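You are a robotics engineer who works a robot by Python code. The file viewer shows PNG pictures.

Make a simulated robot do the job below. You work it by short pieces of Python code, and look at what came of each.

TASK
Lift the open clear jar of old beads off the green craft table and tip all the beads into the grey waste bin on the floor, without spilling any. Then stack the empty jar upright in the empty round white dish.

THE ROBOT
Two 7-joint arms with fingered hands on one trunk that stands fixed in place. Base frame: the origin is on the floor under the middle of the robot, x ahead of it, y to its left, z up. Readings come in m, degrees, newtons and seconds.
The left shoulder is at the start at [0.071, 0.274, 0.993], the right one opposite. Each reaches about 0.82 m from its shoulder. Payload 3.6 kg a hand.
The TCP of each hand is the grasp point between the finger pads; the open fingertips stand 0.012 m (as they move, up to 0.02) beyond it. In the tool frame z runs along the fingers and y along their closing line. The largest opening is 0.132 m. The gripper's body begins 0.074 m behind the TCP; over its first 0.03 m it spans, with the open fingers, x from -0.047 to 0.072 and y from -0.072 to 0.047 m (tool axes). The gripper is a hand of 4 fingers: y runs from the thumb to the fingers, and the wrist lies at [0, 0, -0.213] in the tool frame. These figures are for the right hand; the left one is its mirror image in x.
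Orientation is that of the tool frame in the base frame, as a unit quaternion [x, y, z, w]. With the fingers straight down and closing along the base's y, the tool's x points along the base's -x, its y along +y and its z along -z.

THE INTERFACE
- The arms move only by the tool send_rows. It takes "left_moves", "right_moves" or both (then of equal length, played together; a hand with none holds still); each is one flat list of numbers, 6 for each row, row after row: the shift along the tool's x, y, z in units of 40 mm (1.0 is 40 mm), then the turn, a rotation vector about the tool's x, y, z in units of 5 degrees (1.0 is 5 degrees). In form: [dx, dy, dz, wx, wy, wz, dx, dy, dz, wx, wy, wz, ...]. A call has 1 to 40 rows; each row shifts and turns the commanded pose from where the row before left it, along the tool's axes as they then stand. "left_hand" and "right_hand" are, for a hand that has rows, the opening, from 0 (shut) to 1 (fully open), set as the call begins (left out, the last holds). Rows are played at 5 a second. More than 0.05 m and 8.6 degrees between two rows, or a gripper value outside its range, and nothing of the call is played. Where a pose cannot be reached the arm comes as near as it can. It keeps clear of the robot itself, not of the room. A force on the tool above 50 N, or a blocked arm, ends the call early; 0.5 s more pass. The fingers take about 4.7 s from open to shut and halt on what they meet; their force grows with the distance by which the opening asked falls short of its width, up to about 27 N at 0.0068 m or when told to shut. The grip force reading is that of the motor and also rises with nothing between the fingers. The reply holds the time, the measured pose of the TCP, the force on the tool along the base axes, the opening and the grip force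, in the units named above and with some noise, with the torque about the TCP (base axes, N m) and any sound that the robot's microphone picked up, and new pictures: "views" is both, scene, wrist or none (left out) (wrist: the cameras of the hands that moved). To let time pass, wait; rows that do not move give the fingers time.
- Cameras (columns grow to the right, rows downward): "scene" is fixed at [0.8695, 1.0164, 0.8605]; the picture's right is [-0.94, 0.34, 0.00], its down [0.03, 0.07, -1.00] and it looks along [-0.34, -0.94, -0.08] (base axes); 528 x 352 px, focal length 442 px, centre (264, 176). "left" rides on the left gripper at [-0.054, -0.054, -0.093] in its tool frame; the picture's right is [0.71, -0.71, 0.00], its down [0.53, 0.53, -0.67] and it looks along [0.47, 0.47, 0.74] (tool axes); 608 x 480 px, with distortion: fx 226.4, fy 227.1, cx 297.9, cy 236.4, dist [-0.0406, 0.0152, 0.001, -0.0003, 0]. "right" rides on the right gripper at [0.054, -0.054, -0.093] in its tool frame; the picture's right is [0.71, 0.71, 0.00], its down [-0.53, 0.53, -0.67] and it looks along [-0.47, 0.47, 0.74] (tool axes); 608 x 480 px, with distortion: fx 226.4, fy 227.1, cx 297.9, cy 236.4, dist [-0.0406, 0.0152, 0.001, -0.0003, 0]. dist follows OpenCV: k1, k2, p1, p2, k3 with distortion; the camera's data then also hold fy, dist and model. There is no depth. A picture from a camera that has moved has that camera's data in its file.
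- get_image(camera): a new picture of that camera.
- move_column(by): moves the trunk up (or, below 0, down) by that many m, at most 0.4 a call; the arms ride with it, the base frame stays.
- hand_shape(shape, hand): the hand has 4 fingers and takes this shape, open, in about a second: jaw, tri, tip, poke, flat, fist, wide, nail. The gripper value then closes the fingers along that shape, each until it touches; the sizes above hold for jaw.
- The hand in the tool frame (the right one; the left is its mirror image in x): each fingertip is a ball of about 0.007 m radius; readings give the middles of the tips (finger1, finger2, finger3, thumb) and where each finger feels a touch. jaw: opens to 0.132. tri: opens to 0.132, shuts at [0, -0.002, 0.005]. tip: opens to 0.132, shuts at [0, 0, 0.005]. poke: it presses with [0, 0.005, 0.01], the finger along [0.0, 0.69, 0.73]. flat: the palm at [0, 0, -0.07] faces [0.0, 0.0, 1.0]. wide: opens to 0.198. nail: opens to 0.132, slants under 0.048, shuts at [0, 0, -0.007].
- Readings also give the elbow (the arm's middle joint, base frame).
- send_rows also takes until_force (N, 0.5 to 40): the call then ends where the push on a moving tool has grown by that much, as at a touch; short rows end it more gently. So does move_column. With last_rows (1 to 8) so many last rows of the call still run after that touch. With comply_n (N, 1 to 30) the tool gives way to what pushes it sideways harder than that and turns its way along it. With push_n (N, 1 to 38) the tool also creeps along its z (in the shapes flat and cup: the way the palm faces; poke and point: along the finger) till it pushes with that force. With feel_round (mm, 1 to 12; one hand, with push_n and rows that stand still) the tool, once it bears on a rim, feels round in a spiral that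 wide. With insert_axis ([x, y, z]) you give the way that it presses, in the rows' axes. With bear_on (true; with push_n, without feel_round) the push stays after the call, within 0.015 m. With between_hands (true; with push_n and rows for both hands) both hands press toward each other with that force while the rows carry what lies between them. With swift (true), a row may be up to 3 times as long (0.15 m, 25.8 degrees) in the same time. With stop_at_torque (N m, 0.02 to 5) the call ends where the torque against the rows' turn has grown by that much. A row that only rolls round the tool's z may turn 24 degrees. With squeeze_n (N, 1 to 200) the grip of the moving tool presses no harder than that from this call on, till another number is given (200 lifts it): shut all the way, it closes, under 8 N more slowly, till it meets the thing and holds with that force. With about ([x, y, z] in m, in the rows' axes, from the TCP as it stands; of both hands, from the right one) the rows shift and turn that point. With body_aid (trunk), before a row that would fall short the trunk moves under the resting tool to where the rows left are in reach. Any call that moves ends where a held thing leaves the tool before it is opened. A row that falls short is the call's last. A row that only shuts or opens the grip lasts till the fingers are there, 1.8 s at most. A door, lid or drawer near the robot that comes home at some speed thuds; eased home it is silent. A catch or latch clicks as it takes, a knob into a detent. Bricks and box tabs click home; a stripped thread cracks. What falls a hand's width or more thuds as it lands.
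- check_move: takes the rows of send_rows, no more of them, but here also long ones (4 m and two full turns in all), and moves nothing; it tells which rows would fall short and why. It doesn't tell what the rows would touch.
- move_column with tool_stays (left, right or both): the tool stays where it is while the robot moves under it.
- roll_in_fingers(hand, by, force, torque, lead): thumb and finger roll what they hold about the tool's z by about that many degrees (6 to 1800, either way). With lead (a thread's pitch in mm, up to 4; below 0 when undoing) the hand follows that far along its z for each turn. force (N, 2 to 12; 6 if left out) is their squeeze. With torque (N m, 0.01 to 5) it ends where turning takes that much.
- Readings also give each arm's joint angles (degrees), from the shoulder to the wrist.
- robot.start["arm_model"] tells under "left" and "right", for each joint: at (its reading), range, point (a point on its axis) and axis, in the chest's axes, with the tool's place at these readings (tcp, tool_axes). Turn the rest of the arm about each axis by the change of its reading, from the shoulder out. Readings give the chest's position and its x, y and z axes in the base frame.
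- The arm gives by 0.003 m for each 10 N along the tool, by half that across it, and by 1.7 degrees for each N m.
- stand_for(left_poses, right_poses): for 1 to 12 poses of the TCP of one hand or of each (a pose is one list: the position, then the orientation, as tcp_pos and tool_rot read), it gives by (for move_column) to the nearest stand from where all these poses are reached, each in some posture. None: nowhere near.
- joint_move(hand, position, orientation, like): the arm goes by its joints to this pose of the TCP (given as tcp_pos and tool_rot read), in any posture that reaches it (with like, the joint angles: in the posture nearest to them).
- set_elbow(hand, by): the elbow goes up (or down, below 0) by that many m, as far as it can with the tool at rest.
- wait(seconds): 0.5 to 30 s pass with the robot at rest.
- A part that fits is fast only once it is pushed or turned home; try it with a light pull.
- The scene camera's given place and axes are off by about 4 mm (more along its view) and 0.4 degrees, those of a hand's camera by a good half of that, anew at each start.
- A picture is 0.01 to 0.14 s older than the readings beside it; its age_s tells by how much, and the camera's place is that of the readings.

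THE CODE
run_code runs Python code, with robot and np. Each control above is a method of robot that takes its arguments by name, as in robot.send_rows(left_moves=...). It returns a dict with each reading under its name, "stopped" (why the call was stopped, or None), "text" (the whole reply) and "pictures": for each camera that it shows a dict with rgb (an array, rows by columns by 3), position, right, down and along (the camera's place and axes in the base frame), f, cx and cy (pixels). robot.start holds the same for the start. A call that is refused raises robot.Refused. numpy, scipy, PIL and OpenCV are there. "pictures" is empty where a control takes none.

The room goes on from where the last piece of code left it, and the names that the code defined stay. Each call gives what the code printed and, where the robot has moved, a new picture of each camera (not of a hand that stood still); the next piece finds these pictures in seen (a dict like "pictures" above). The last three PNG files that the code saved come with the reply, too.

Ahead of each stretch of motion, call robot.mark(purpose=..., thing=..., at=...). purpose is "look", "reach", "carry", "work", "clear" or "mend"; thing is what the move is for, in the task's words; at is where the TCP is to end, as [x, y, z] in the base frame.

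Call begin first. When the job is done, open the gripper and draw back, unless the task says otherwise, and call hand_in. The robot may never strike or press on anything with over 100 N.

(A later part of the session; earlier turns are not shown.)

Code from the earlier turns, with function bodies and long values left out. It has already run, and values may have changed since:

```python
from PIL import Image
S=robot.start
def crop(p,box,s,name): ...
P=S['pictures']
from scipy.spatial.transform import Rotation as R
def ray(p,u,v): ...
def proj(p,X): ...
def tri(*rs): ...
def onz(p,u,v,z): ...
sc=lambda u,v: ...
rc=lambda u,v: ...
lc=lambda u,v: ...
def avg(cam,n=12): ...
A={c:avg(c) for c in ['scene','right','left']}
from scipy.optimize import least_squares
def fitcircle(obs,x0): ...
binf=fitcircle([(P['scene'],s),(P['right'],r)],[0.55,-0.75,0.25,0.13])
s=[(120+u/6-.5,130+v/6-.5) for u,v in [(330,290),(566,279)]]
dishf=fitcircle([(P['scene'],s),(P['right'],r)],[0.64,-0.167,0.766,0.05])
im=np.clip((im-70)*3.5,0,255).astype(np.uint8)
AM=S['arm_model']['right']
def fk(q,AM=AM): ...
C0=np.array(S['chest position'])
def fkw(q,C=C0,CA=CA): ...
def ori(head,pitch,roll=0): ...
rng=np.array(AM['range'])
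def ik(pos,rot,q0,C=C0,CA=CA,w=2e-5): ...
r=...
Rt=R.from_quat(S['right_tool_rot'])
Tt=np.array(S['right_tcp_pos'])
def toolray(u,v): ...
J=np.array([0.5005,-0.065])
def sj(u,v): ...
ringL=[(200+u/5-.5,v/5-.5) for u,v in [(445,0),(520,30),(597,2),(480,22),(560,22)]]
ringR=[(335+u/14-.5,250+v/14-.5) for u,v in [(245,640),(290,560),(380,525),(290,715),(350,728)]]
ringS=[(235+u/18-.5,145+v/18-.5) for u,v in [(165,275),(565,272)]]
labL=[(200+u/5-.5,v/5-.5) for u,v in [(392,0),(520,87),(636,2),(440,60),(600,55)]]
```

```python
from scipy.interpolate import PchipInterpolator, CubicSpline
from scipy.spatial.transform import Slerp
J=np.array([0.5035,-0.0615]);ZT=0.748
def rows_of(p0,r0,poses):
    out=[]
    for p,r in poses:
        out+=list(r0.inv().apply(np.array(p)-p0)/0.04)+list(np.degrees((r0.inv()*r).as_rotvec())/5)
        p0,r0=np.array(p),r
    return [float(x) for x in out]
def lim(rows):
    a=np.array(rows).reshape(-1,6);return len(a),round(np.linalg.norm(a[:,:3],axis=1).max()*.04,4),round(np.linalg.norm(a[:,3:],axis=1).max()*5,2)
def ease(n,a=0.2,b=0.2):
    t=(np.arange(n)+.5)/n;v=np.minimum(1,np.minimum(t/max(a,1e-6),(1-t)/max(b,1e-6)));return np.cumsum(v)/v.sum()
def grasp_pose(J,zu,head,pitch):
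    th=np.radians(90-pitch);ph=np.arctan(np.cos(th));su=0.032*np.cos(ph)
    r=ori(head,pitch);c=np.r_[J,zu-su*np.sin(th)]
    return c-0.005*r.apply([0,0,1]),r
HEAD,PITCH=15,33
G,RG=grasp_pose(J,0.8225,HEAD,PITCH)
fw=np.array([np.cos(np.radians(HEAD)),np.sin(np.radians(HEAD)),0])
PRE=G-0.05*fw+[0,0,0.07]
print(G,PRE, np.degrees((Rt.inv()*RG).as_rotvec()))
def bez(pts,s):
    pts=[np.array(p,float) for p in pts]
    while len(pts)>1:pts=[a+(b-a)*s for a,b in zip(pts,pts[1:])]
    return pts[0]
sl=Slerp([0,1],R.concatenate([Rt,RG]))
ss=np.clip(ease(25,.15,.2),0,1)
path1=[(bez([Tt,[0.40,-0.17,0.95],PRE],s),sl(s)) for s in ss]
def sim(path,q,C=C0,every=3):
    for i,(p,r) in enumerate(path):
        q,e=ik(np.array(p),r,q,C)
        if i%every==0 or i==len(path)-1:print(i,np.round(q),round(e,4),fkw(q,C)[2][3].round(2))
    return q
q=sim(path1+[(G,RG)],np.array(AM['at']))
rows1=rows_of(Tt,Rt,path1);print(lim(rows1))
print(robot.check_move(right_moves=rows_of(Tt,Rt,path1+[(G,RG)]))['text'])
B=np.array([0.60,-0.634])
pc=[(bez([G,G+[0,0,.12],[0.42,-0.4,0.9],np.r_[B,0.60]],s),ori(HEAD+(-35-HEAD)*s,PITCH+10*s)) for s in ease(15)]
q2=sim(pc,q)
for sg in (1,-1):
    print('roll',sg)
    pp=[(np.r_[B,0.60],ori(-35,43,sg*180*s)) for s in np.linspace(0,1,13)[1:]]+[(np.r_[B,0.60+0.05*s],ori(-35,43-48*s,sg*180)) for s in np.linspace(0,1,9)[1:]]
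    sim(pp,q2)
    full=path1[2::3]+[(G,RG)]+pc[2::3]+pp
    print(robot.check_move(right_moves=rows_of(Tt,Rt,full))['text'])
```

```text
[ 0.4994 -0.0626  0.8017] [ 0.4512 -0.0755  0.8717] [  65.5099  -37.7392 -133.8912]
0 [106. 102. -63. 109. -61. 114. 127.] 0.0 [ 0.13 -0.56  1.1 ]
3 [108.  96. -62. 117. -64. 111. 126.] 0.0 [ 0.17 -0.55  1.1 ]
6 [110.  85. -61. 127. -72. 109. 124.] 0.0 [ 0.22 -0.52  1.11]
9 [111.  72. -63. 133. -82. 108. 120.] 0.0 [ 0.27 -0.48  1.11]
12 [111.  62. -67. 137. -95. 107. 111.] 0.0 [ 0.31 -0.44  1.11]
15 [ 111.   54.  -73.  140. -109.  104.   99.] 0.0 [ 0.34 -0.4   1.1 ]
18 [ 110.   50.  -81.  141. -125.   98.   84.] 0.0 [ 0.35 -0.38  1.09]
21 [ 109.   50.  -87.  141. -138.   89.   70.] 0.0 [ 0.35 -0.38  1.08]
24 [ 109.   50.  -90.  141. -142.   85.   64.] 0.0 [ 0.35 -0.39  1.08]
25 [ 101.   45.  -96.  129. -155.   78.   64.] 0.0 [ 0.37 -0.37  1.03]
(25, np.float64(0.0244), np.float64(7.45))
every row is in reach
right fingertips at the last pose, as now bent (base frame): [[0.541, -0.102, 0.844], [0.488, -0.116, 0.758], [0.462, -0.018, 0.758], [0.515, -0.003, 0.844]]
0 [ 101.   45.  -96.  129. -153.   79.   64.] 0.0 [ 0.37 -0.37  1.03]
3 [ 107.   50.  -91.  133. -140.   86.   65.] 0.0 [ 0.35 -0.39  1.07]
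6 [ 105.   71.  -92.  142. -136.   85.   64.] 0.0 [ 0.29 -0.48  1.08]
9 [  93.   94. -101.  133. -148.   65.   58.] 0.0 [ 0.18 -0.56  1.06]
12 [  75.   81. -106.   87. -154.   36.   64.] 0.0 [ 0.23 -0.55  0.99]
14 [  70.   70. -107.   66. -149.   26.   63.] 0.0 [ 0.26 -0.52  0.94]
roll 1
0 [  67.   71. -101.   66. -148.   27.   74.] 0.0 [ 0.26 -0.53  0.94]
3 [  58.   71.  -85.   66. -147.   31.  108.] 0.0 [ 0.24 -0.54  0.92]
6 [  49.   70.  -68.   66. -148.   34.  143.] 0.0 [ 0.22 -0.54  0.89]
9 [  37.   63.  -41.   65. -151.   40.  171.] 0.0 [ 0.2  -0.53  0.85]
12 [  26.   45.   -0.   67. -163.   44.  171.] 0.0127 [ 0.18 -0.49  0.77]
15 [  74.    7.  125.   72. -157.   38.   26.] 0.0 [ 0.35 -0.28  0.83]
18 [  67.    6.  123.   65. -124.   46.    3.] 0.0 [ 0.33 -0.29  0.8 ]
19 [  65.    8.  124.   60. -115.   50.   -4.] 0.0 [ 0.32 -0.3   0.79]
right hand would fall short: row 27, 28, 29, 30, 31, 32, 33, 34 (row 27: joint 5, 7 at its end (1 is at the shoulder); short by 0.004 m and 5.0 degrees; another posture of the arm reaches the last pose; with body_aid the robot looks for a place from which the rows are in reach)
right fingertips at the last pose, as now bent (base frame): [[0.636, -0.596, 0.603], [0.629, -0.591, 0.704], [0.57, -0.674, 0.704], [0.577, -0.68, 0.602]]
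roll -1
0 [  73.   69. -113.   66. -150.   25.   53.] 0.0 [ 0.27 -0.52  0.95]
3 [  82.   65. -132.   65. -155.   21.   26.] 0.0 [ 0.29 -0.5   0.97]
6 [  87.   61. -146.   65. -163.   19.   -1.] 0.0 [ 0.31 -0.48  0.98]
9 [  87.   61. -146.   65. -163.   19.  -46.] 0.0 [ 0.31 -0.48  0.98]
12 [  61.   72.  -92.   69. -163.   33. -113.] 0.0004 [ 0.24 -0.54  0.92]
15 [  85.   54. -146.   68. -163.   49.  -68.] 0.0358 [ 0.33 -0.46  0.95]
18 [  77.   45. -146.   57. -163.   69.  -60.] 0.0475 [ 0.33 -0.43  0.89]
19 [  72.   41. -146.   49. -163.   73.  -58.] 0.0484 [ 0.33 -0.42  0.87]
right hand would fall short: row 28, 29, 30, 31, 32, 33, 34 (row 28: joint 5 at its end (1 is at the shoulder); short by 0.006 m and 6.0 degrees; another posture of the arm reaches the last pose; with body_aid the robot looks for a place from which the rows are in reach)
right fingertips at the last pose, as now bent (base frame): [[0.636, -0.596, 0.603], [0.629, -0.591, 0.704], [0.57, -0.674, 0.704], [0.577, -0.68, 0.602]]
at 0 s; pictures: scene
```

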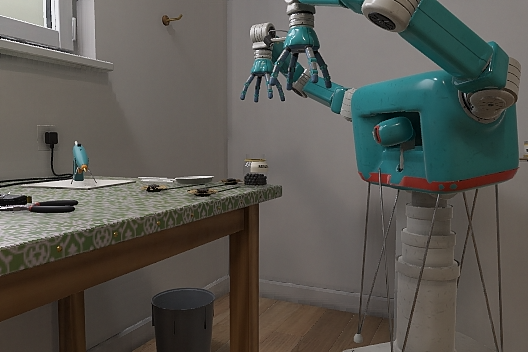

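```python
def ik3(pos,rot,q0,j3,C=C0):
    def res(q):
        p,Rm,_=fkw(q,C)
        return np.r_[p-pos,0.2*(R.from_matrix(Rm)*rot.inv()).as_rotvec(),1e-3*(q[2]-j3)]
    r=least_squares(res,np.array(q0,float));return r.x,np.linalg.norm(r.fun)
q0=np.array(AM['at'])
qq=np.array([109,50,-90,141,38,-85,-116.])
for j3 in range(-90,10,10):
    qq,e=ik3(PRE,RG,qq,j3)
    tr=np.array([fkw(q0+(qq-q0)*s)[0] for s in np.linspace(0,1,21)])
    d=PRE-tr[0];d/=np.linalg.norm(d)
    print(np.round(qq),round(e,4),'elb',fkw(qq)[2][3].round(2),'len',np.linalg.norm(np.diff(tr,axis=0),axis=1).sum().round(2),'dev',np.linalg.norm(np.cross(tr-tr[0],d),axis=1).max().round(2),tr[[5,10,15]].round(2).tolist())
for p_,ro,z in [(43,0,.60),(43,180,.60),(20,180,.62),(0,180,.64),(-10,180,.67)]:
    qq=np.array([70,70,-107,66,31,-26,-117.+ro])
    for j3 in (-110,-80,-50,-20):
        qq,e=ik3(np.r_[B,z],ori(-35,p_,ro),qq,j3);print(p_,ro,np.round(qq),round(e,4))
```

```text
[ 109.   50.  -90.  141.   38.  -84. -115.] 0.0 elb [ 0.35 -0.39  1.08] len 0.7 dev 0.22 [[0.39, -0.18, 1.02], [0.4, -0.03, 1.07], [0.46, 0.01, 1.01]]
[  99.   49.  -80.  141.   37.  -90. -123.] 0.0 elb [ 0.36 -0.4   1.04] len 0.71 dev 0.22 [[0.39, -0.17, 1.02], [0.41, -0.03, 1.08], [0.47, 0.0, 1.02]]
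[  89.   47.  -70.  141.   34.  -96. -131.] 0.0 elb [ 0.36 -0.4   0.99] len 0.72 dev 0.23 [[0.4, -0.17, 1.02], [0.42, -0.03, 1.09], [0.48, -0.01, 1.03]]
[  79.   43.  -60.  140.   31. -102. -140.] 0.0 elb [ 0.36 -0.39  0.93] len 0.73 dev 0.24 [[0.4, -0.16, 1.02], [0.42, -0.03, 1.1], [0.49, -0.01, 1.04]]
[  69.   35.  -50.  140.   25. -108. -152.] 0.0 elb [ 0.35 -0.38  0.87] len 0.75 dev 0.24 [[0.4, -0.15, 1.02], [0.43, -0.02, 1.11], [0.5, -0.02, 1.05]]
[  59.   25.  -40.  139.   15. -113. -169.] 0.0 elb [ 0.32 -0.34  0.81] len 0.79 dev 0.25 [[0.41, -0.14, 1.02], [0.43, -0.01, 1.11], [0.51, -0.03, 1.06]]
[  48.    8.  -30.  139.   -1. -116. -193.] 0.0 elb [ 0.28 -0.27  0.74] len 0.85 dev 0.27 [[0.41, -0.12, 1.01], [0.42, 0.0, 1.12], [0.5, -0.04, 1.08]]
[  34.  -21.  -20.  138.  -24. -109. -228.] 0.0 elb [ 0.18 -0.15  0.72] len 0.97 dev 0.29 [[0.41, -0.1, 0.98], [0.38, 0.03, 1.12], [0.49, -0.05, 1.1]]
[  22.  -50.  -14.  137.  -38.  -92. -256.] 0.0049 elb [ 0.1  -0.03  0.78] len 1.1 dev 0.31 [[0.4, -0.08, 0.96], [0.33, 0.06, 1.11], [0.47, -0.06, 1.12]]
[  22.  -60.   -8.  137.  -41.  -88. -266.] 0.0125 elb [ 0.09 -0.    0.82] len 1.18 dev 0.34 [[0.39, -0.07, 0.96], [0.32, 0.06, 1.13], [0.47, -0.08, 1.14]]
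43 0 [  72.   70. -110.   66.   31.  -26. -115.] 0.0
43 0 [  55.   71.  -80.   66.   33.  -32. -135.] 0.0
43 0 [  41.   66.  -50.   65.   31.  -38. -153.] 0.0
43 0 [  31.   54.  -20.   65.   24.  -45. -174.] 0.0
43 180 [  72.   70. -110.   66.   31.  -26.   65.] 0.0
43 180 [ 55.  71. -80.  66.  33. -32.  45.] 0.0
43 180 [ 41.  66. -50.  65.  31. -38.  27.] 0.0
43 180 [ 30.  54. -20.  65.  24. -45.   6.] 0.0
20 180 [  66.   68. -110.   71.  -10.  -48.  101.] 0.0
20 180 [ 49.  69. -80.  71. -14. -46.  85.] 0.0
20 180 [ 33.  64. -50.  71. -17. -42.  66.] 0.0
20 180 [ 23.  51. -20.  70. -20. -37.  42.] 0.0
0 180 [  60.   61. -110.   63.  -23.  -67.  112.] 0.0
0 180 [ 45.  62. -80.  63. -36. -61. 100.] 0.0
0 180 [ 32.  57. -50.  63. -49. -52.  89.] 0.0
0 180 [ 23.  45. -20.  62. -65. -39.  77.] 0.0
-10 180 [  59.   59. -110.   60.  -27.  -75.  115.] 0.0
-10 180 [ 45.  60. -80.  60. -43. -68. 104.] 0.0
-10 180 [ 32.  55. -50.  60. -59. -58.  95.] 0.0
-10 180 [ 24.  44. -20.  59. -80. -45.  89.] 0.0
at 0 s; pictures: none, as the robot has not moved
```

```python
DZ=0.24
def trial(h0,h1,Bp,p0=43,p1=-3,z0=0.36,z1=0.41,show=True):
    pc=[(bez([G,G+[0,0,.12],[0.50,-0.45,0.95],np.r_[Bp,z0+DZ]],s),ori(HEAD+(h0-HEAD)*s,PITCH+(p0-PITCH)*s)) for s in np.linspace(0,1,16)[1:]]
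    pp=[(np.r_[Bp,z0+DZ],ori(h0,p0,180*s)) for s in np.linspace(0,1,10)[1:]]+[(np.r_[Bp,z0+DZ+(z1-z0)*s],ori(h0+(h1-h0)*s,p0+(p1-p0)*s,180)) for s in np.linspace(0,1,10)[1:]]
    if show:sim(pc+pp,q,every=2)
    full=path1[2::3]+[(G,RG)]+pc[2::3]+pp
    print(h0,h1,robot.check_move(right_moves=rows_of(Tt,Rt,full))['text'].split('\n')[0])
trial(0,-10,B+[0,0.01])
trial(5,-15,B+[0,0.01],show=False)
trial(-5,-15,B+[0,0.01],show=False)
trial(-10,-20,B+[0,0.01],show=False)
trial(0,-20,B+[0,0.01],p1=-15,z1=0.44,show=False)
```

```text
0 [ 103.   47.  -94.  130. -150.   78.   62.] 0.0 [ 0.36 -0.38  1.05]
2 [ 107.   55.  -92.  134. -142.   76.   59.] 0.0 [ 0.34 -0.41  1.08]
4 [ 108.   69.  -92.  137. -138.   70.   52.] 0.0 [ 0.29 -0.47  1.09]
6 [ 106.   86.  -95.  138. -135.   59.   42.] 0.0 [ 0.22 -0.53  1.09]
8 [ 102.   99. -100.  132. -134.   44.   29.] 0.0 [ 0.16 -0.56  1.08]
10 [  95.  102. -106.  118. -134.   27.   20.] 0.0 [ 0.14 -0.57  1.06]
12 [  82.   94. -108.   95. -137.    8.   21.] 0.0 [ 0.17 -0.57  1.03]
14 [  67.   72. -112.   55. -137.  -14.   28.] 0.0 [ 0.25 -0.53  0.94]
16 [  71.   71. -120.   55. -125.  -16.   61.] 0.0 [ 0.26 -0.53  0.94]
18 [  74.   69. -127.   55. -116.  -18.   96.] 0.0 [ 0.26 -0.52  0.95]
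20 [  76.   68. -133.   54. -109.  -20.  134.] 0.0 [ 0.27 -0.52  0.95]
22 [  80.   65. -144.   54.  -99.  -24.  171.] 0.0001 [ 0.28 -0.51  0.96]
24 [  74.   71. -128.   59.  -90.  -21.  171.] 0.0031 [ 0.26 -0.53  0.95]
26 [  69.   72. -123.   62.  -74.  -30.  153.] 0.0 [ 0.25 -0.53  0.94]
28 [  65.   71. -119.   63.  -64.  -41.  144.] 0.0 [ 0.24 -0.54  0.93]
30 [  60.   69. -116.   61.  -60.  -53.  140.] 0.0 [ 0.24 -0.53  0.9 ]
32 [  56.   64. -113.   56.  -57.  -63.  138.] 0.0 [ 0.24 -0.52  0.88]
0 -10 right hand would fall short: row 23 (row 23: joint 3, 7 at its end (1 is at the shoulder); short by 0.002 m and 14.0 degrees; another posture of the arm reaches the last pose; with body_aid the robot looks for a place from which the rows are in reach)
5 -15 right hand would fall short: row 23, 24 (row 23: joint 3, 7 at its end (1 is at the shoulder); short by 0.002 m and 20.0 degrees; another posture of the arm reaches the last pose; with body_aid the robot looks for a place from which the rows are in reach)
-5 -15 right hand would fall short: row 23 (row 23: joint 7 at its end (1 is at the shoulder); short by 0.0 m and 5.0 degrees; another posture of the arm reaches the last pose; with body_aid the robot looks for a place from which the rows are in reach)
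-10 -20 every row is in reach
0 -20 right hand would fall short: row 23 (row 23: joint 3, 7 at its end (1 is at the shoulder); short by 0.002 m and 14.0 degrees; another posture of the arm reaches the last pose; with body_aid the robot looks for a place from which the rows are in reach)
at 0 s; pictures: scene
```

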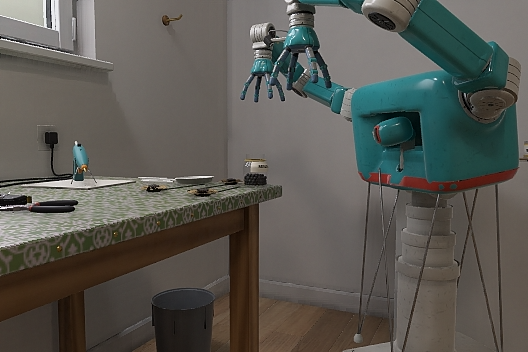

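```python
HEAD=20
G,RG=grasp_pose(J,0.8225,HEAD,PITCH)
fw=np.array([np.cos(np.radians(HEAD)),np.sin(np.radians(HEAD)),0])
PRE=G-0.055*fw+[0,0,0.055]
sl=Slerp([0,1],R.concatenate([Rt,RG]))
ss=np.clip(ease(23,.12,.2),0,1)
path1=[(bez([Tt,[0.39,-0.12,0.93],PRE],s),sl(s)) for s in ss]
q=sim(path1+[(G,RG)],np.array(AM['at']))
rows1=rows_of(Tt,Rt,path1);print(lim(rows1))
TL=np.array(S['left_tcp_pos']);RL=R.from_quat(S['left_tool_rot'])
sL=np.r_[ease(12,.3,.3),np.ones(11)]
rowsL=rows_of(TL,RL,[(TL+np.array([-0.03,0.13,0.0])*s,RL) for s in sL])
ck=robot.check_move(right_moves=rows1,left_moves=rowsL)['text'];print(ck)
def show(r):
    for k in ['stopped','t','right_tcp_pos','right_tool_rot','right_force','right_moment','right_gripper_width','right_gripper_force','right_fingertips','right_joint angles','right_elbow','chest position']:print(k,r.get(k))
if 'fall short' not in ck:
    robot.mark(purpose='reach',thing='open clear jar of old beads',at=[float(x) for x in G])
    r=robot.send_rows(right_moves=rows1,left_moves=rowsL,right_hand=0.80)
    CP,CR=path1[-1];print(r['text'],CP,CR.as_quat())
```

```text
0 [105. 102. -61. 109. -61. 114. 127.] 0.0 [ 0.14 -0.56  1.1 ]
3 [107.  93. -60. 122. -65. 110. 128.] 0.0 [ 0.18 -0.54  1.1 ]
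6 [109.  78. -61. 131. -75. 108. 127.] 0.0 [ 0.25 -0.5   1.11]
9 [111.  64. -65. 136. -88. 107. 121.] 0.0 [ 0.31 -0.45  1.11]
12 [ 111.   54.  -71.  140. -103.  105.  109.] 0.0 [ 0.34 -0.4   1.1 ]
15 [ 110.   50.  -79.  142. -121.  100.   93.] 0.0 [ 0.35 -0.38  1.09]
18 [  84.   45.  -64.  143. -144.  104.   55.] 0.0001 [ 0.36 -0.4   0.96]
21 [  82.   49.  -67.  143. -149.   92.   43.] 0.0 [ 0.35 -0.42  0.96]
23 [  78.   46.  -73.  130. -159.   81.   39.] 0.0 [ 0.35 -0.41  0.93]
(23, np.float64(0.0304), np.float64(8.17))
every row is in reach
left fingertips at the last pose, as now bent (base frame): [[0.46, 0.162, 1.004], [0.386, 0.235, 1.004], [0.314, 0.162, 1.004], [0.387, 0.089, 1.004]]
right fingertips at the last pose, as now bent (base frame): [[0.493, -0.117, 0.899], [0.442, -0.136, 0.813], [0.407, -0.041, 0.813], [0.459, -0.021, 0.899]]
t: 5.7
left_tcp_pos: [0.387, 0.1604, 1.009]
left_tool_rot: [0.0, 1.0, 0.001, -0.001]
left_force: [0.1, -0.5, -0.2]
left_moment: [0.01, 0.0, 0.02]
left_gripper_width: 0.1318
left_gripper_force: 0.1
left_shape: jaw
left_fingertips: [[-0.0734, 0.0006, 0.0049], [0.0005, 0.0734, 0.0043], [0.0733, -0.0004, 0.0052], [0.0003, -0.0729, 0.0048]]
left_joint angles: [119.4, 61.7, -67.9, 106.6, -56.8, 102.8, -13.0]
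left_elbow: [0.3019, 0.428, 1.144]
right_tcp_pos: [0.4459, -0.0797, 0.8586]
right_tool_rot: [0.858, -0.191, 0.402, -0.257]
right_force: [-0.4, -0.1, 0.5]
right_moment: [0.02, 0.01, 0.01]
right_gripper_width: 0.1042
right_gripper_force: 0.1
right_shape: jaw
right_fingertips: [[0.059, 0.0, 0.0054], [-0.0004, 0.0589, 0.0053], [-0.0586, -0.0003, 0.0056], [0.0, -0.0593, 0.0045]]
right_joint angles: [110.0, 53.4, -94.9, 143.4, -147.1, 78.1, 64.4]
right_elbow: [0.3408, -0.4036, 1.0856]
left joints allow a turn about the tool's z of: [160.0, -220.0]
right joints allow a turn about the tool's z of: [160.0, -290.0]
trunk travel left (down, up): [-0.246, 0.43]
chest position: [0.0305, 0.0002, 0.9687]
chest axes: [[0.9898, 0.0001, -0.1423], [-0.0001, 1.0, 0.0], [0.1423, 0.0, 0.9898]] [ 0.4479 -0.0817  0.8567] [-0.858   0.1902 -0.4024  0.2564]
at 6 s; pictures: scene, right, left
```

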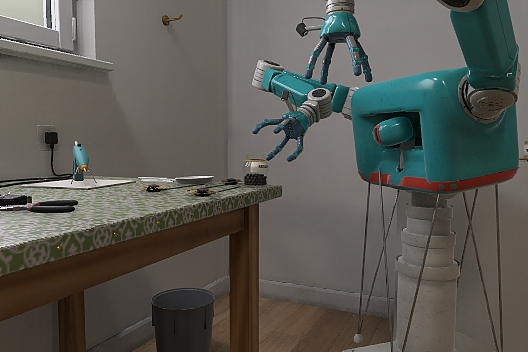

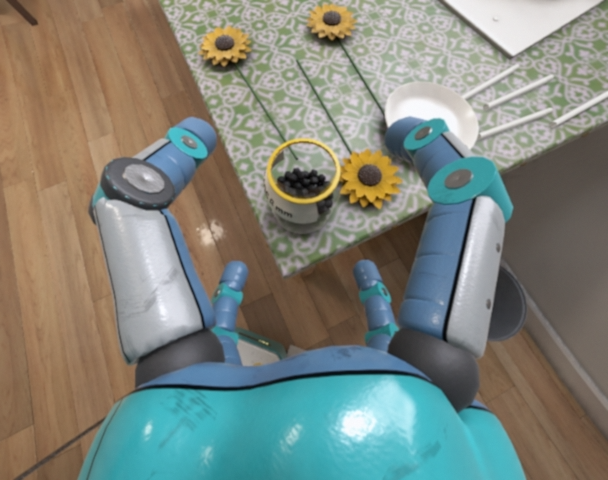

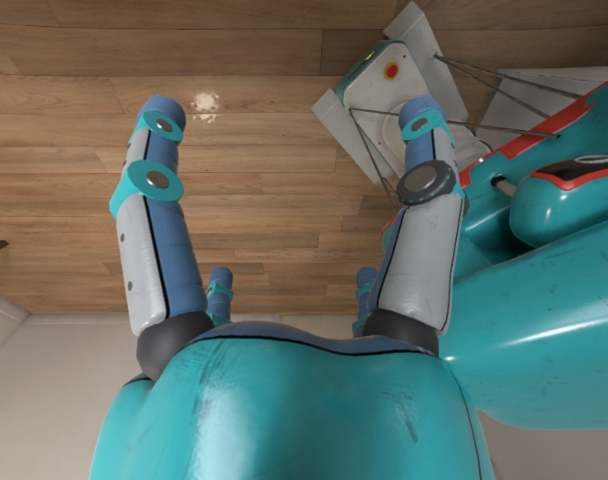

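```python
A1={c:avg(c,8) for c in ['scene','right']}
crop(A1['right'],(250,120,410,290),6,'a.png')
crop(A1['scene'],(225,95,335,200),9,'b.png')
crop(A1['right'],(370,70,500,170),7,'c.png')
im=A1['right']['f32'];m=(im[...,0]>170)&(im[...,1]>140)&(im[...,2]<90);m[:,342:]=0;m[:130]=0;m[215:]=0;m[:,:255]=0
v,u=np.nonzero(m)
for z in (0.812,0.815,0.818):
    X=np.array([onz(A1['right'],a,b,z) for a,b in zip(u,v)])
    f=least_squares(lambda x:np.hypot(X[:,0]-x[0],X[:,1]-x[1])-x[2],[.5,-.06,.027],loss='soft_l1',f_scale=.002);print(z,f.x,f.fun.std())
r1=lambda u,v:ray(A1['right'],u,v)
print('corner',tri(r1(283,277),rc(924,172),lc(757,188)),tri(r1(283,277),sc(972,337)))
print('fl1',tri(r1(370,174),rc(650,270)),tri(r1(370,174),sc(668,295)))
print(A1['right']['position'],seen['right']['position'])
tips=np.array(r['right_tcp_pos'])+R.from_quat(r['right_tool_rot']).apply(r['right_fingertips'])
print(tips,(proj(A1['scene'],tips)+.5-[225,95])*9)
```

```text
0.812 [ 0.5073 -0.0632  0.0279] 0.0011707122247435972
0.815 [ 0.5056 -0.0637  0.0274] 0.001148947110781764
0.818 [ 0.5038 -0.0643  0.0268] 0.0011271816655020162
corner (array([ 0.4261, -0.0692,  0.7452]), [np.float64(0.0028772400677413443), np.float64(0.001263641418749889), np.float64(0.0023659463927171048)]) (array([ 0.4241, -0.0713,  0.7438]), [np.float64(0.001600064930400597), np.float64(0.0016000649304006506)])
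fl1 (array([ 0.5517, -0.1209,  0.7636]), [np.float64(0.0022030444481156907), np.float64(0.0022030444481157723)]) (array([ 0.551 , -0.1202,  0.7639]), [np.float64(0.002690347908616607), np.float64(0.002690347908616559)])
[ 0.4122 -0.093   0.9735] [ 0.4122 -0.093   0.9735]
[[ 0.4858 -0.1097  0.8906]
 [ 0.4427 -0.1248  0.8205]
 [ 0.415  -0.0465  0.8211]
 [ 0.4566 -0.0313  0.8914]] [[268.3377 324.705 ]
 [386.0422 557.1895]
 [570.1062 562.3753]
 [456.2271 315.9725]]
at 6 s; pictures: a.png, b.png, c.png
```

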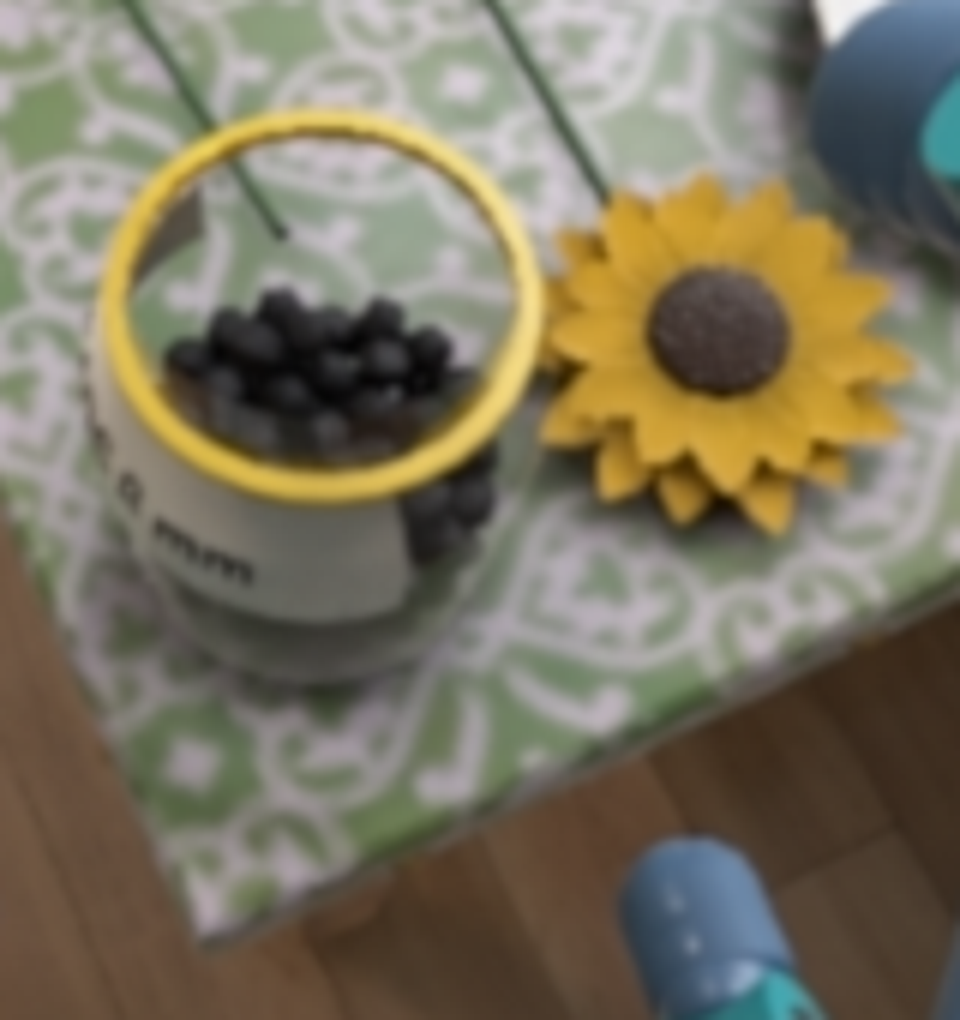

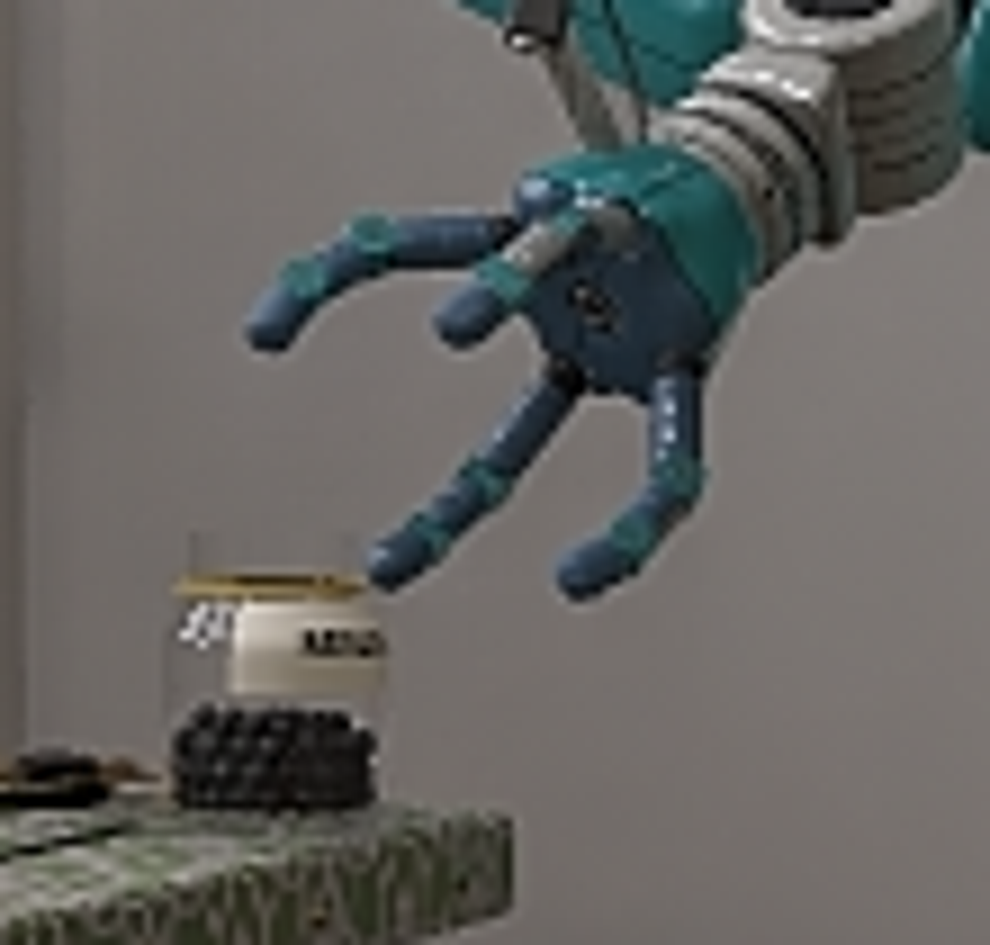

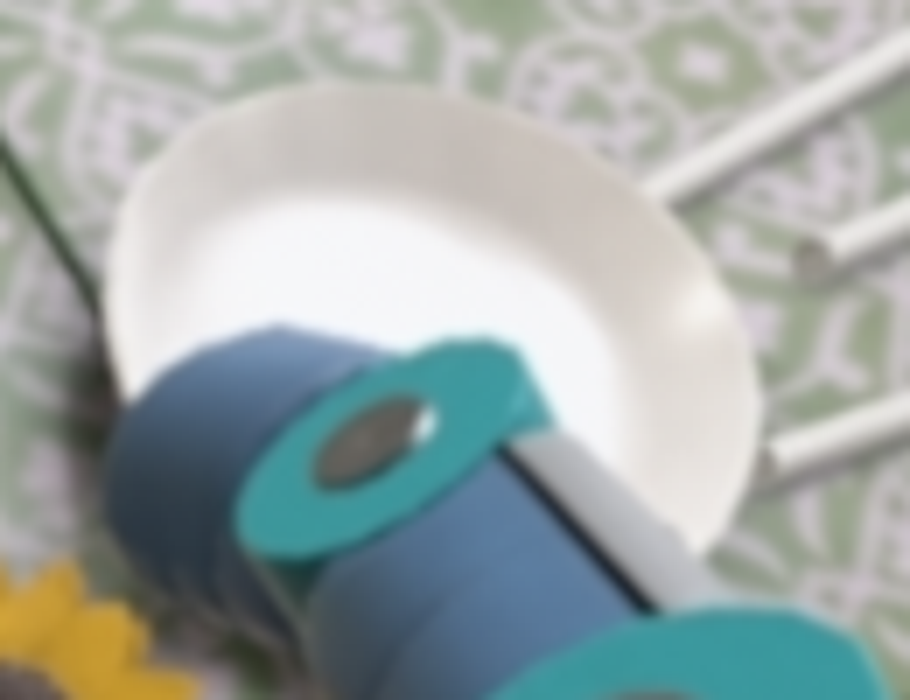

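```python
g=robot.get_image(camera='right');print(g.keys(),g['text'])
print('fk',fkw(r['right_joint angles'])[0],'meas',r['right_tcp_pos'],'cmd',CP)
print(Rt.inv().apply(P['right']['position']-Tt),CR.inv().apply(A1['right']['position']-np.array(r['right_tcp_pos'])),CR.inv().apply(A1['right']['position']-CP))
print(robot.check_move(right_moves=[0,0,0,0,0,0])['text'],tips)
from PIL import ImageDraw
def overlay(p,box,s,name,circles=(),pts=()):
    im=Image.fromarray(p['rgb']).crop(box); im=im.resize((im.width*s,im.height*s),Image.BICUBIC);d=ImageDraw.Draw(im)
    t=np.linspace(0,2*np.pi,60)
    for x in circles:
        q=(proj(p,np.stack([x[0]+x[3]*np.cos(t),x[1]+x[3]*np.sin(t),x[2]+0*t],1))+.5-box[:2])*s
        for a in q:d.ellipse([a[0]-1.5,a[1]-1.5,a[0]+1.5,a[1]+1.5],fill='red')
    for X in pts:
        a=(proj(p,X)[0]+.5-box[:2])*s;d.ellipse([a[0]-3,a[1]-3,a[0]+3,a[1]+3],fill='lime')
    im.save(name)
J=np.array([0.505,-0.0635])
cs=[np.r_[J,.749,.0325],np.r_[J,.785,.0325],np.r_[J,.832,.025]]
overlay(A1['right'],(170,100,430,300),4,'a.png',cs,tips)
overlay(A1['scene'],(225,115,315,200),10,'b.png',cs,tips)
dr=[(370+u/7-.5,70+v/7-.5) for u,v in [(103,290),(135,180),(240,103),(370,82),(520,115),(640,185),(735,310),(763,420),(715,545),(120,395)]]
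dr0=[(200+u/5-.5,220+v/5-.5) for u,v in [(345,310),(562,325),(450,248),(462,384),(380,262),(530,275),(380,360),(530,368)]]
ds=[(165+u/14-.5,165+v/14-.5) for u,v in [(138,185),(688,160)]]
print(fitcircle([(A1['right'],dr),(P['right'],dr0),(P['scene'],ds)],[0.64,-0.167,0.766,0.05]))
df=[(370+u/7-.5,70+v/7-.5) for u,v in [(175,320),(230,220),(340,195),(470,235),(580,320),(625,430)]]
print([np.linalg.norm(onz(A1['right'],u,v,0.752)[:2]-[0.641,-0.165]).round(4) for u,v in df])
```

```text
dict_keys(['stopped', 'text', 'taken', 'pictures']) taken
fk [ 0.4448 -0.0802  0.861 ] meas [0.4459, -0.0797, 0.8586] cmd [ 0.4479 -0.0817  0.8567]
[ 0.0545 -0.0519 -0.0932] [ 0.0549 -0.0535 -0.093 ] [ 0.0537 -0.056  -0.095 ]
every row is in reach
right fingertips at the last pose, as now bent (base frame): [[0.486, -0.11, 0.891], [0.443, -0.126, 0.821], [0.414, -0.048, 0.821], [0.457, -0.031, 0.892]] [[ 0.4858 -0.1097  0.8906]
 [ 0.4427 -0.1248  0.8205]
 [ 0.415  -0.0465  0.8211]
 [ 0.4566 -0.0313  0.8914]]
(array([ 0.6418, -0.1665,  0.7688,  0.0533]), array([1.2, 0.7, 0.9, 0.6, 0.1, 0.3, 0.8, 0.1, 0.1, 1.4, 0.3, 1.1, 1. ,
       0.3, 1.1, 0.2, 1.1, 1. , 0.9, 0.9]))
[np.float64(0.0359), np.float64(0.0457), np.float64(0.0485), np.float64(0.0473), np.float64(0.0471), np.float64(0.0452)]
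at 6 s; pictures: scene, a.png, b.png
```

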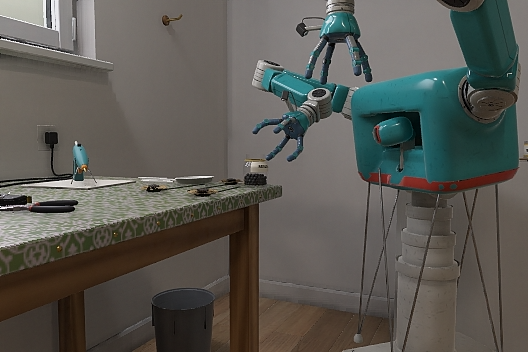

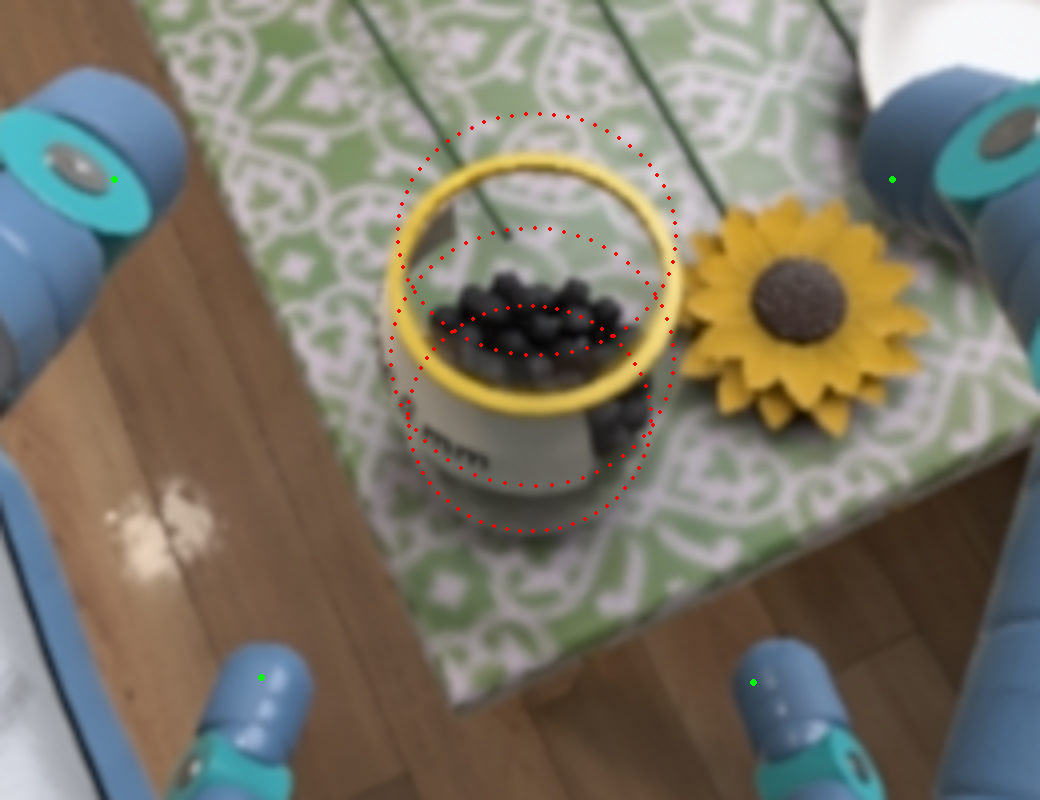

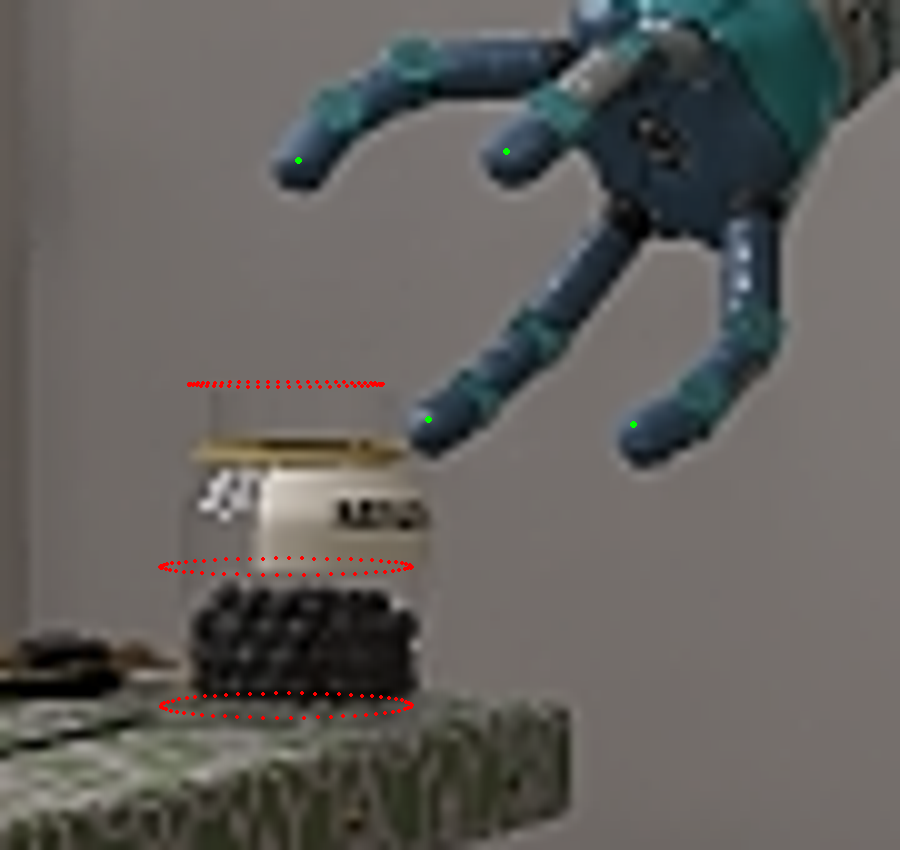

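```python
J=np.array([0.5027,-0.0615])
G,RG=grasp_pose(J,0.8245,HEAD,PITCH)
CP=np.array([0.4461,-0.0802,0.8589])
def go(path,**kw):
    global CP,CR,r
    rows=rows_of(CP,CR,path)
    ck=robot.check_move(right_moves=rows)['text']
    if 'fall short' in ck: print('NOT MOVED',ck);return False
    r=robot.send_rows(right_moves=rows,**kw)
    if r['stopped']:
        CP,CR=np.array(r['right_tcp_pos']),R.from_quat(r['right_tool_rot'])
    else: CP,CR=np.array(path[-1][0]),path[-1][1]
    print(lim(rows),'cmd',CP,'stopped',r['stopped']);rep(r)
    return True
def rep(r):print('\n'.join(l for l in r['text'].split('\n') if not l.startswith('left') and not l.startswith('chest axes')))
go([(CP+(G-CP)*s,RG) for s in ease(8,.25,.45)])
p=avg('right',4);crop(p,(150,80,450,340),3,'a.png');p=avg('scene',6);crop(p,(225,125,315,205),10,'b.png')
```

```text
(8, np.float64(0.015), np.float64(0.0)) cmd [ 0.4988 -0.0629  0.8037] stopped None
t: 7.8
right_tcp_pos: [0.4985, -0.0619, 0.804]
right_tool_rot: [0.858, -0.191, 0.402, -0.257]
right_force: [-0.5, 0.1, -0.7]
right_moment: [0.03, -0.04, 0.01]
right_gripper_width: 0.1042
right_gripper_force: 0.0
right_shape: jaw
right_fingertips: [[0.059, 0.0, 0.0054], [-0.0004, 0.0589, 0.0053], [-0.0586, -0.0003, 0.0056], [0.0, -0.0593, 0.0045]]
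right_joint angles: [102.8, 47.7, -99.0, 130.3, -156.1, 71.5, 62.6]
right_elbow: [0.3602, -0.3876, 1.0438]
right joints allow a turn about the tool's z of: [150.0, -290.0]
trunk travel left (down, up): [-0.246, 0.43]
chest position: [0.0308, 0.0003, 0.9677]
at 8 s; pictures: scene, right, a.png, b.png
```

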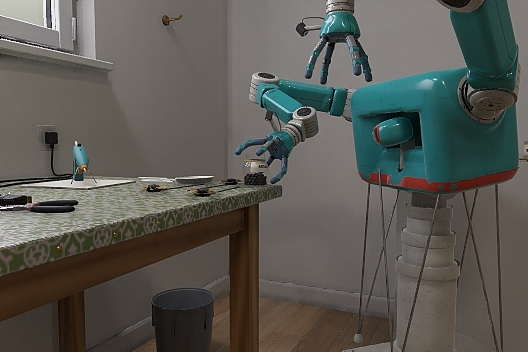

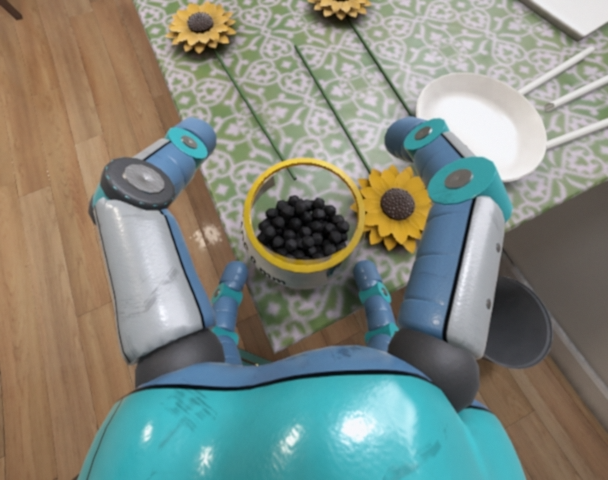

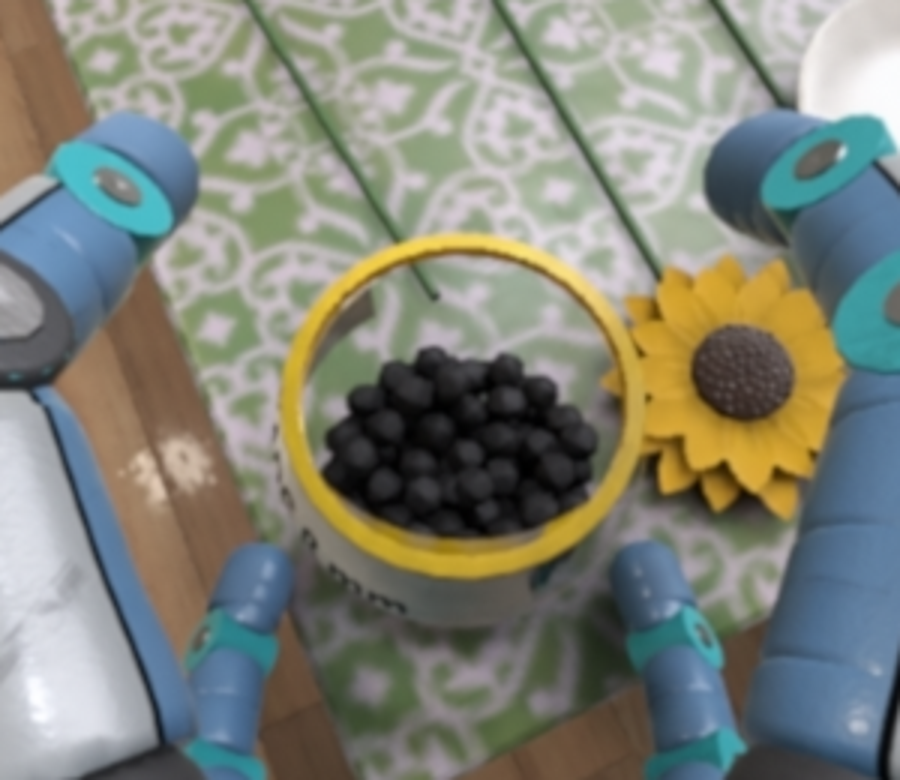

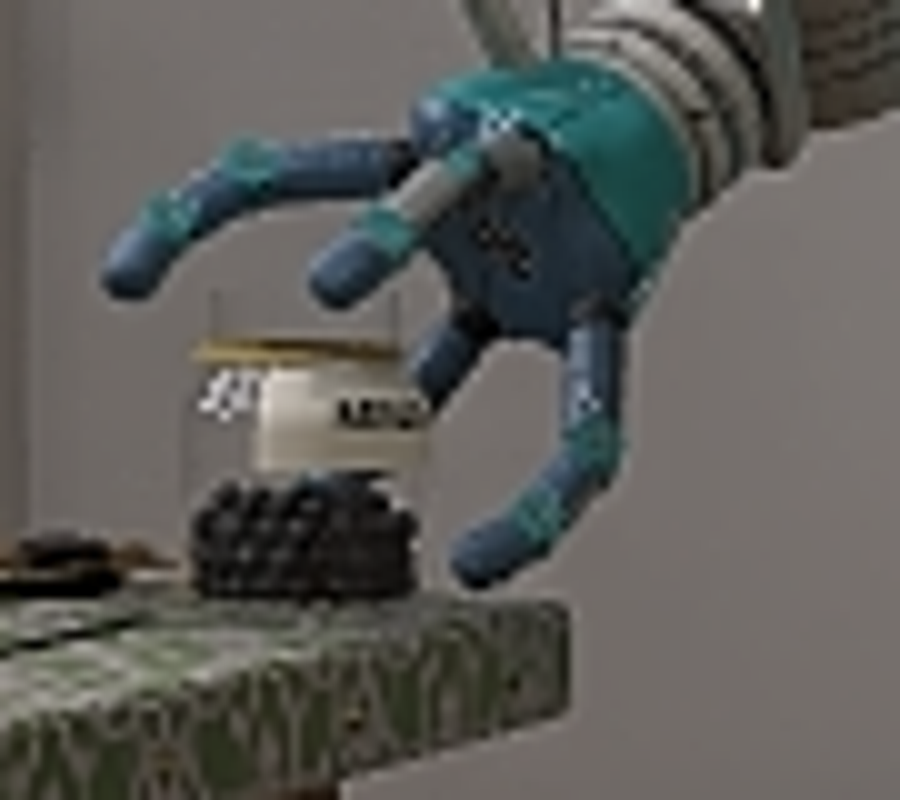

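```python
A2={c:avg(c,6) for c in ['scene','right']}
def ringfit(p,zs,guess):
    im=p['rgb'].astype(float);m=(im[...,0]>150)&(im[...,1]>125)&(im[...,2]<90)
    v,u=np.nonzero(m)
    for z in zs:
        X=np.array([onz(p,a,b,z) for a,b in zip(u[::2],v[::2])]);X=X[abs(np.linalg.norm(X[:,:2]-guess,axis=1)-.027)<.005]
        f=least_squares(lambda x:np.hypot(X[:,0]-x[0],X[:,1]-x[1])-x[2],[*guess,.027],loss='cauchy',f_scale=.0015);print(z,f.x,f.fun.std())
ringfit(A2['right'],(.814,.817,.82),J)
tips=np.array(r['right_tcp_pos'])+R.from_quat(r['right_tool_rot']).apply(r['right_fingertips'])
cs=[np.r_[J,.749,.0325],np.r_[J,.785,.0325],np.r_[J,.833,.025]]
overlay(A2['right'],(170,100,430,310),4,'a.png',cs,tips)
dr2=[(416,108),(425,86),(445,75),(470,72),(500,81),(525,97),(541,118),(547,145),(538,170),(510,182)]
print(fitcircle([(A2['right'],dr2),(A1['right'],dr),(P['right'],dr0),(P['scene'],ds)],[0.64,-0.167,0.766,0.05]))
overlay(A2['right'],(400,50,608,390),3,'b.png',[[0.6418,-0.1665,0.7688,0.0533],binf[0]])
```

```text
0.814 [ 0.5033 -0.0648  0.0275] 0.0011327218194816216
0.817 [ 0.5023 -0.0652  0.0269] 0.001115395317145332
0.82 [ 0.5016 -0.0655  0.0264] 0.0011615918636736602
(array([ 0.6396, -0.1673,  0.7693,  0.0532]), array([2.6, 0.2, 0.2, 0.6, 1.1, 1.1, 1.3, 0.2, 2.9, 0.3, 0.6, 1.8, 2.3,
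       1.9, 0.9, 0.3, 0.8, 0.7, 1.5, 1.6, 0. , 0.7, 0.6, 0.6, 0.8, 0.4,
       0.6, 1. , 1.3, 0.4]))
at 8 s; pictures: a.png, b.png
```

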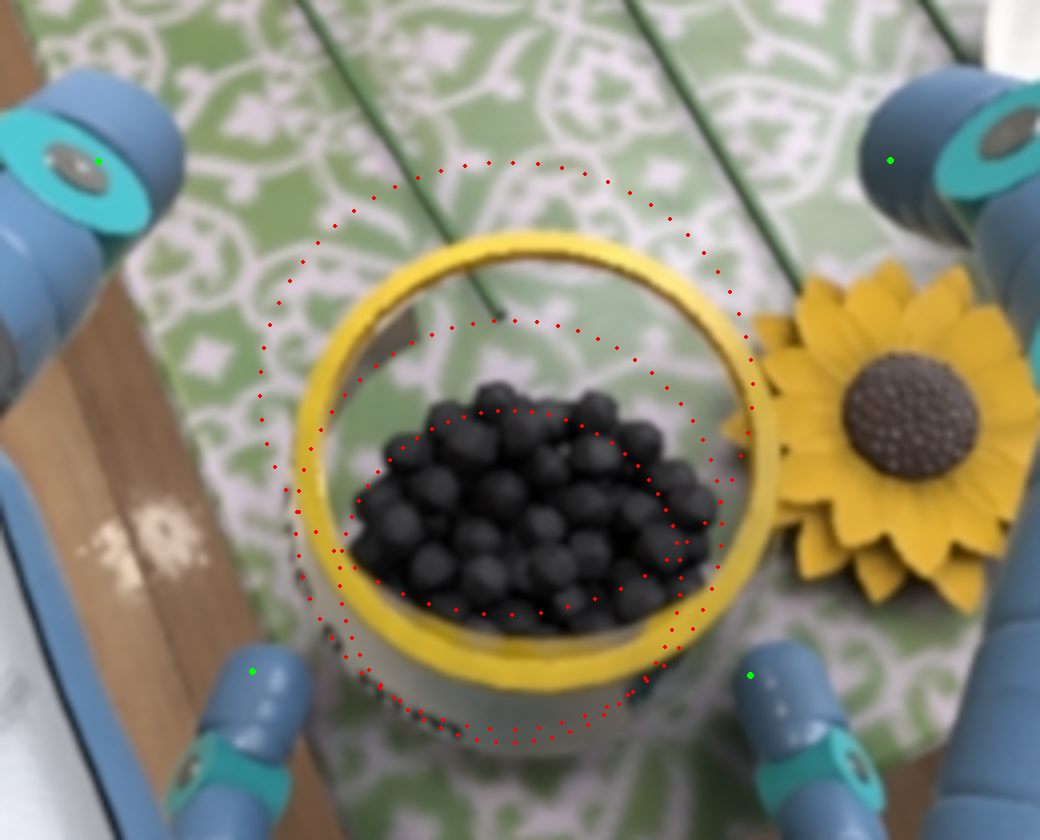

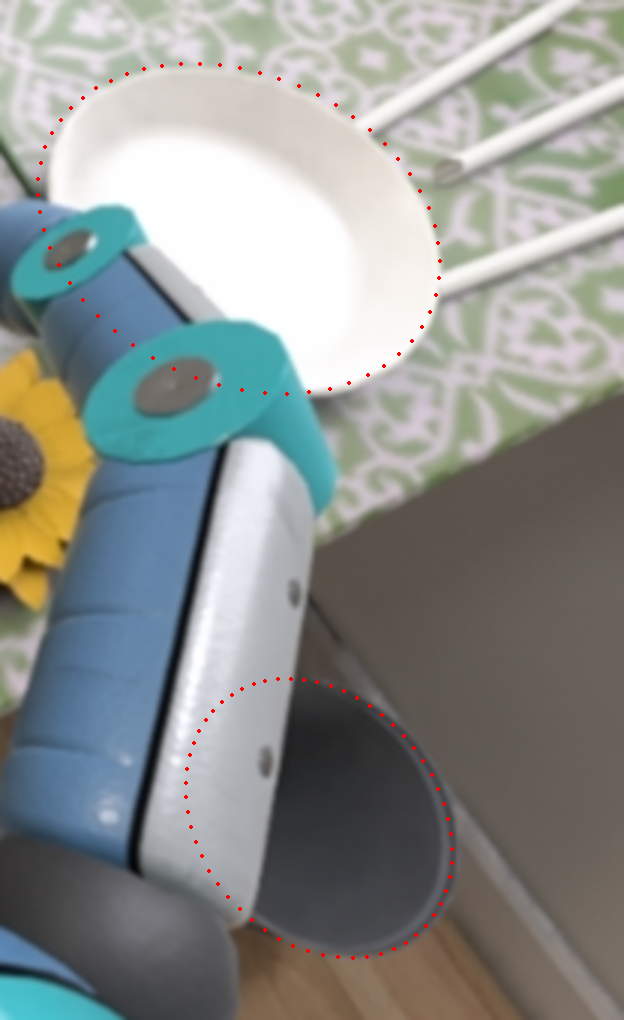

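```python
rt=np.array([fw[1],-fw[0],0])
G2=G+0.002*rt-0.0015*fw
go([(G2,RG)]*7,right_hand=0.40,squeeze_n=8)
p=avg('right',4);crop(p,(150,80,450,340),3,'a.png');ringfit(p,(.817,),J+[0,-.003]);p=avg('scene',6);crop(p,(225,125,315,205),10,'b.png')
```

```text
(7, np.float64(0.0025), np.float64(0.0)) cmd [ 0.498  -0.0653  0.8037] stopped None
t: 9.2
right_tcp_pos: [0.4989, -0.0652, 0.8031]
right_tool_rot: [0.858, -0.191, 0.402, -0.257]
right_force: [-1.0, -0.7, 0.6]
right_mean force: [-0.12, 0.1, 0.05]
right_moment: [-0.01, 0.01, -0.03]
right_gripper_width: 0.0685
right_gripper_force: 8.1
right_shape: jaw
right_fingertips: [[0.0363, -0.0003, 0.0048], [-0.0005, 0.0389, 0.0045], [-0.0411, 0.0002, 0.0055], [0.0005, -0.0424, 0.0049]]
right_touch: [[0.0324, -0.0035, 0.0046], [-0.0018, 0.0346, 0.007], [-0.0379, 0.002, 0.008], [0.003, -0.0407, -0.0028]]
right_joint angles: [102.7, 48.3, -99.0, 130.7, -156.3, 71.4, 62.5]
right_elbow: [0.3569, -0.3904, 1.041]
right joints allow a turn about the tool's z of: [150.0, -280.0]
trunk travel left (down, up): [-0.246, 0.43]
chest position: [0.031, 0.0002, 0.9677]
0.817 [ 0.5122 -0.0616  0.0301] 0.0019472215839623397
at 9 s; pictures: scene, right, a.png, b.png
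```

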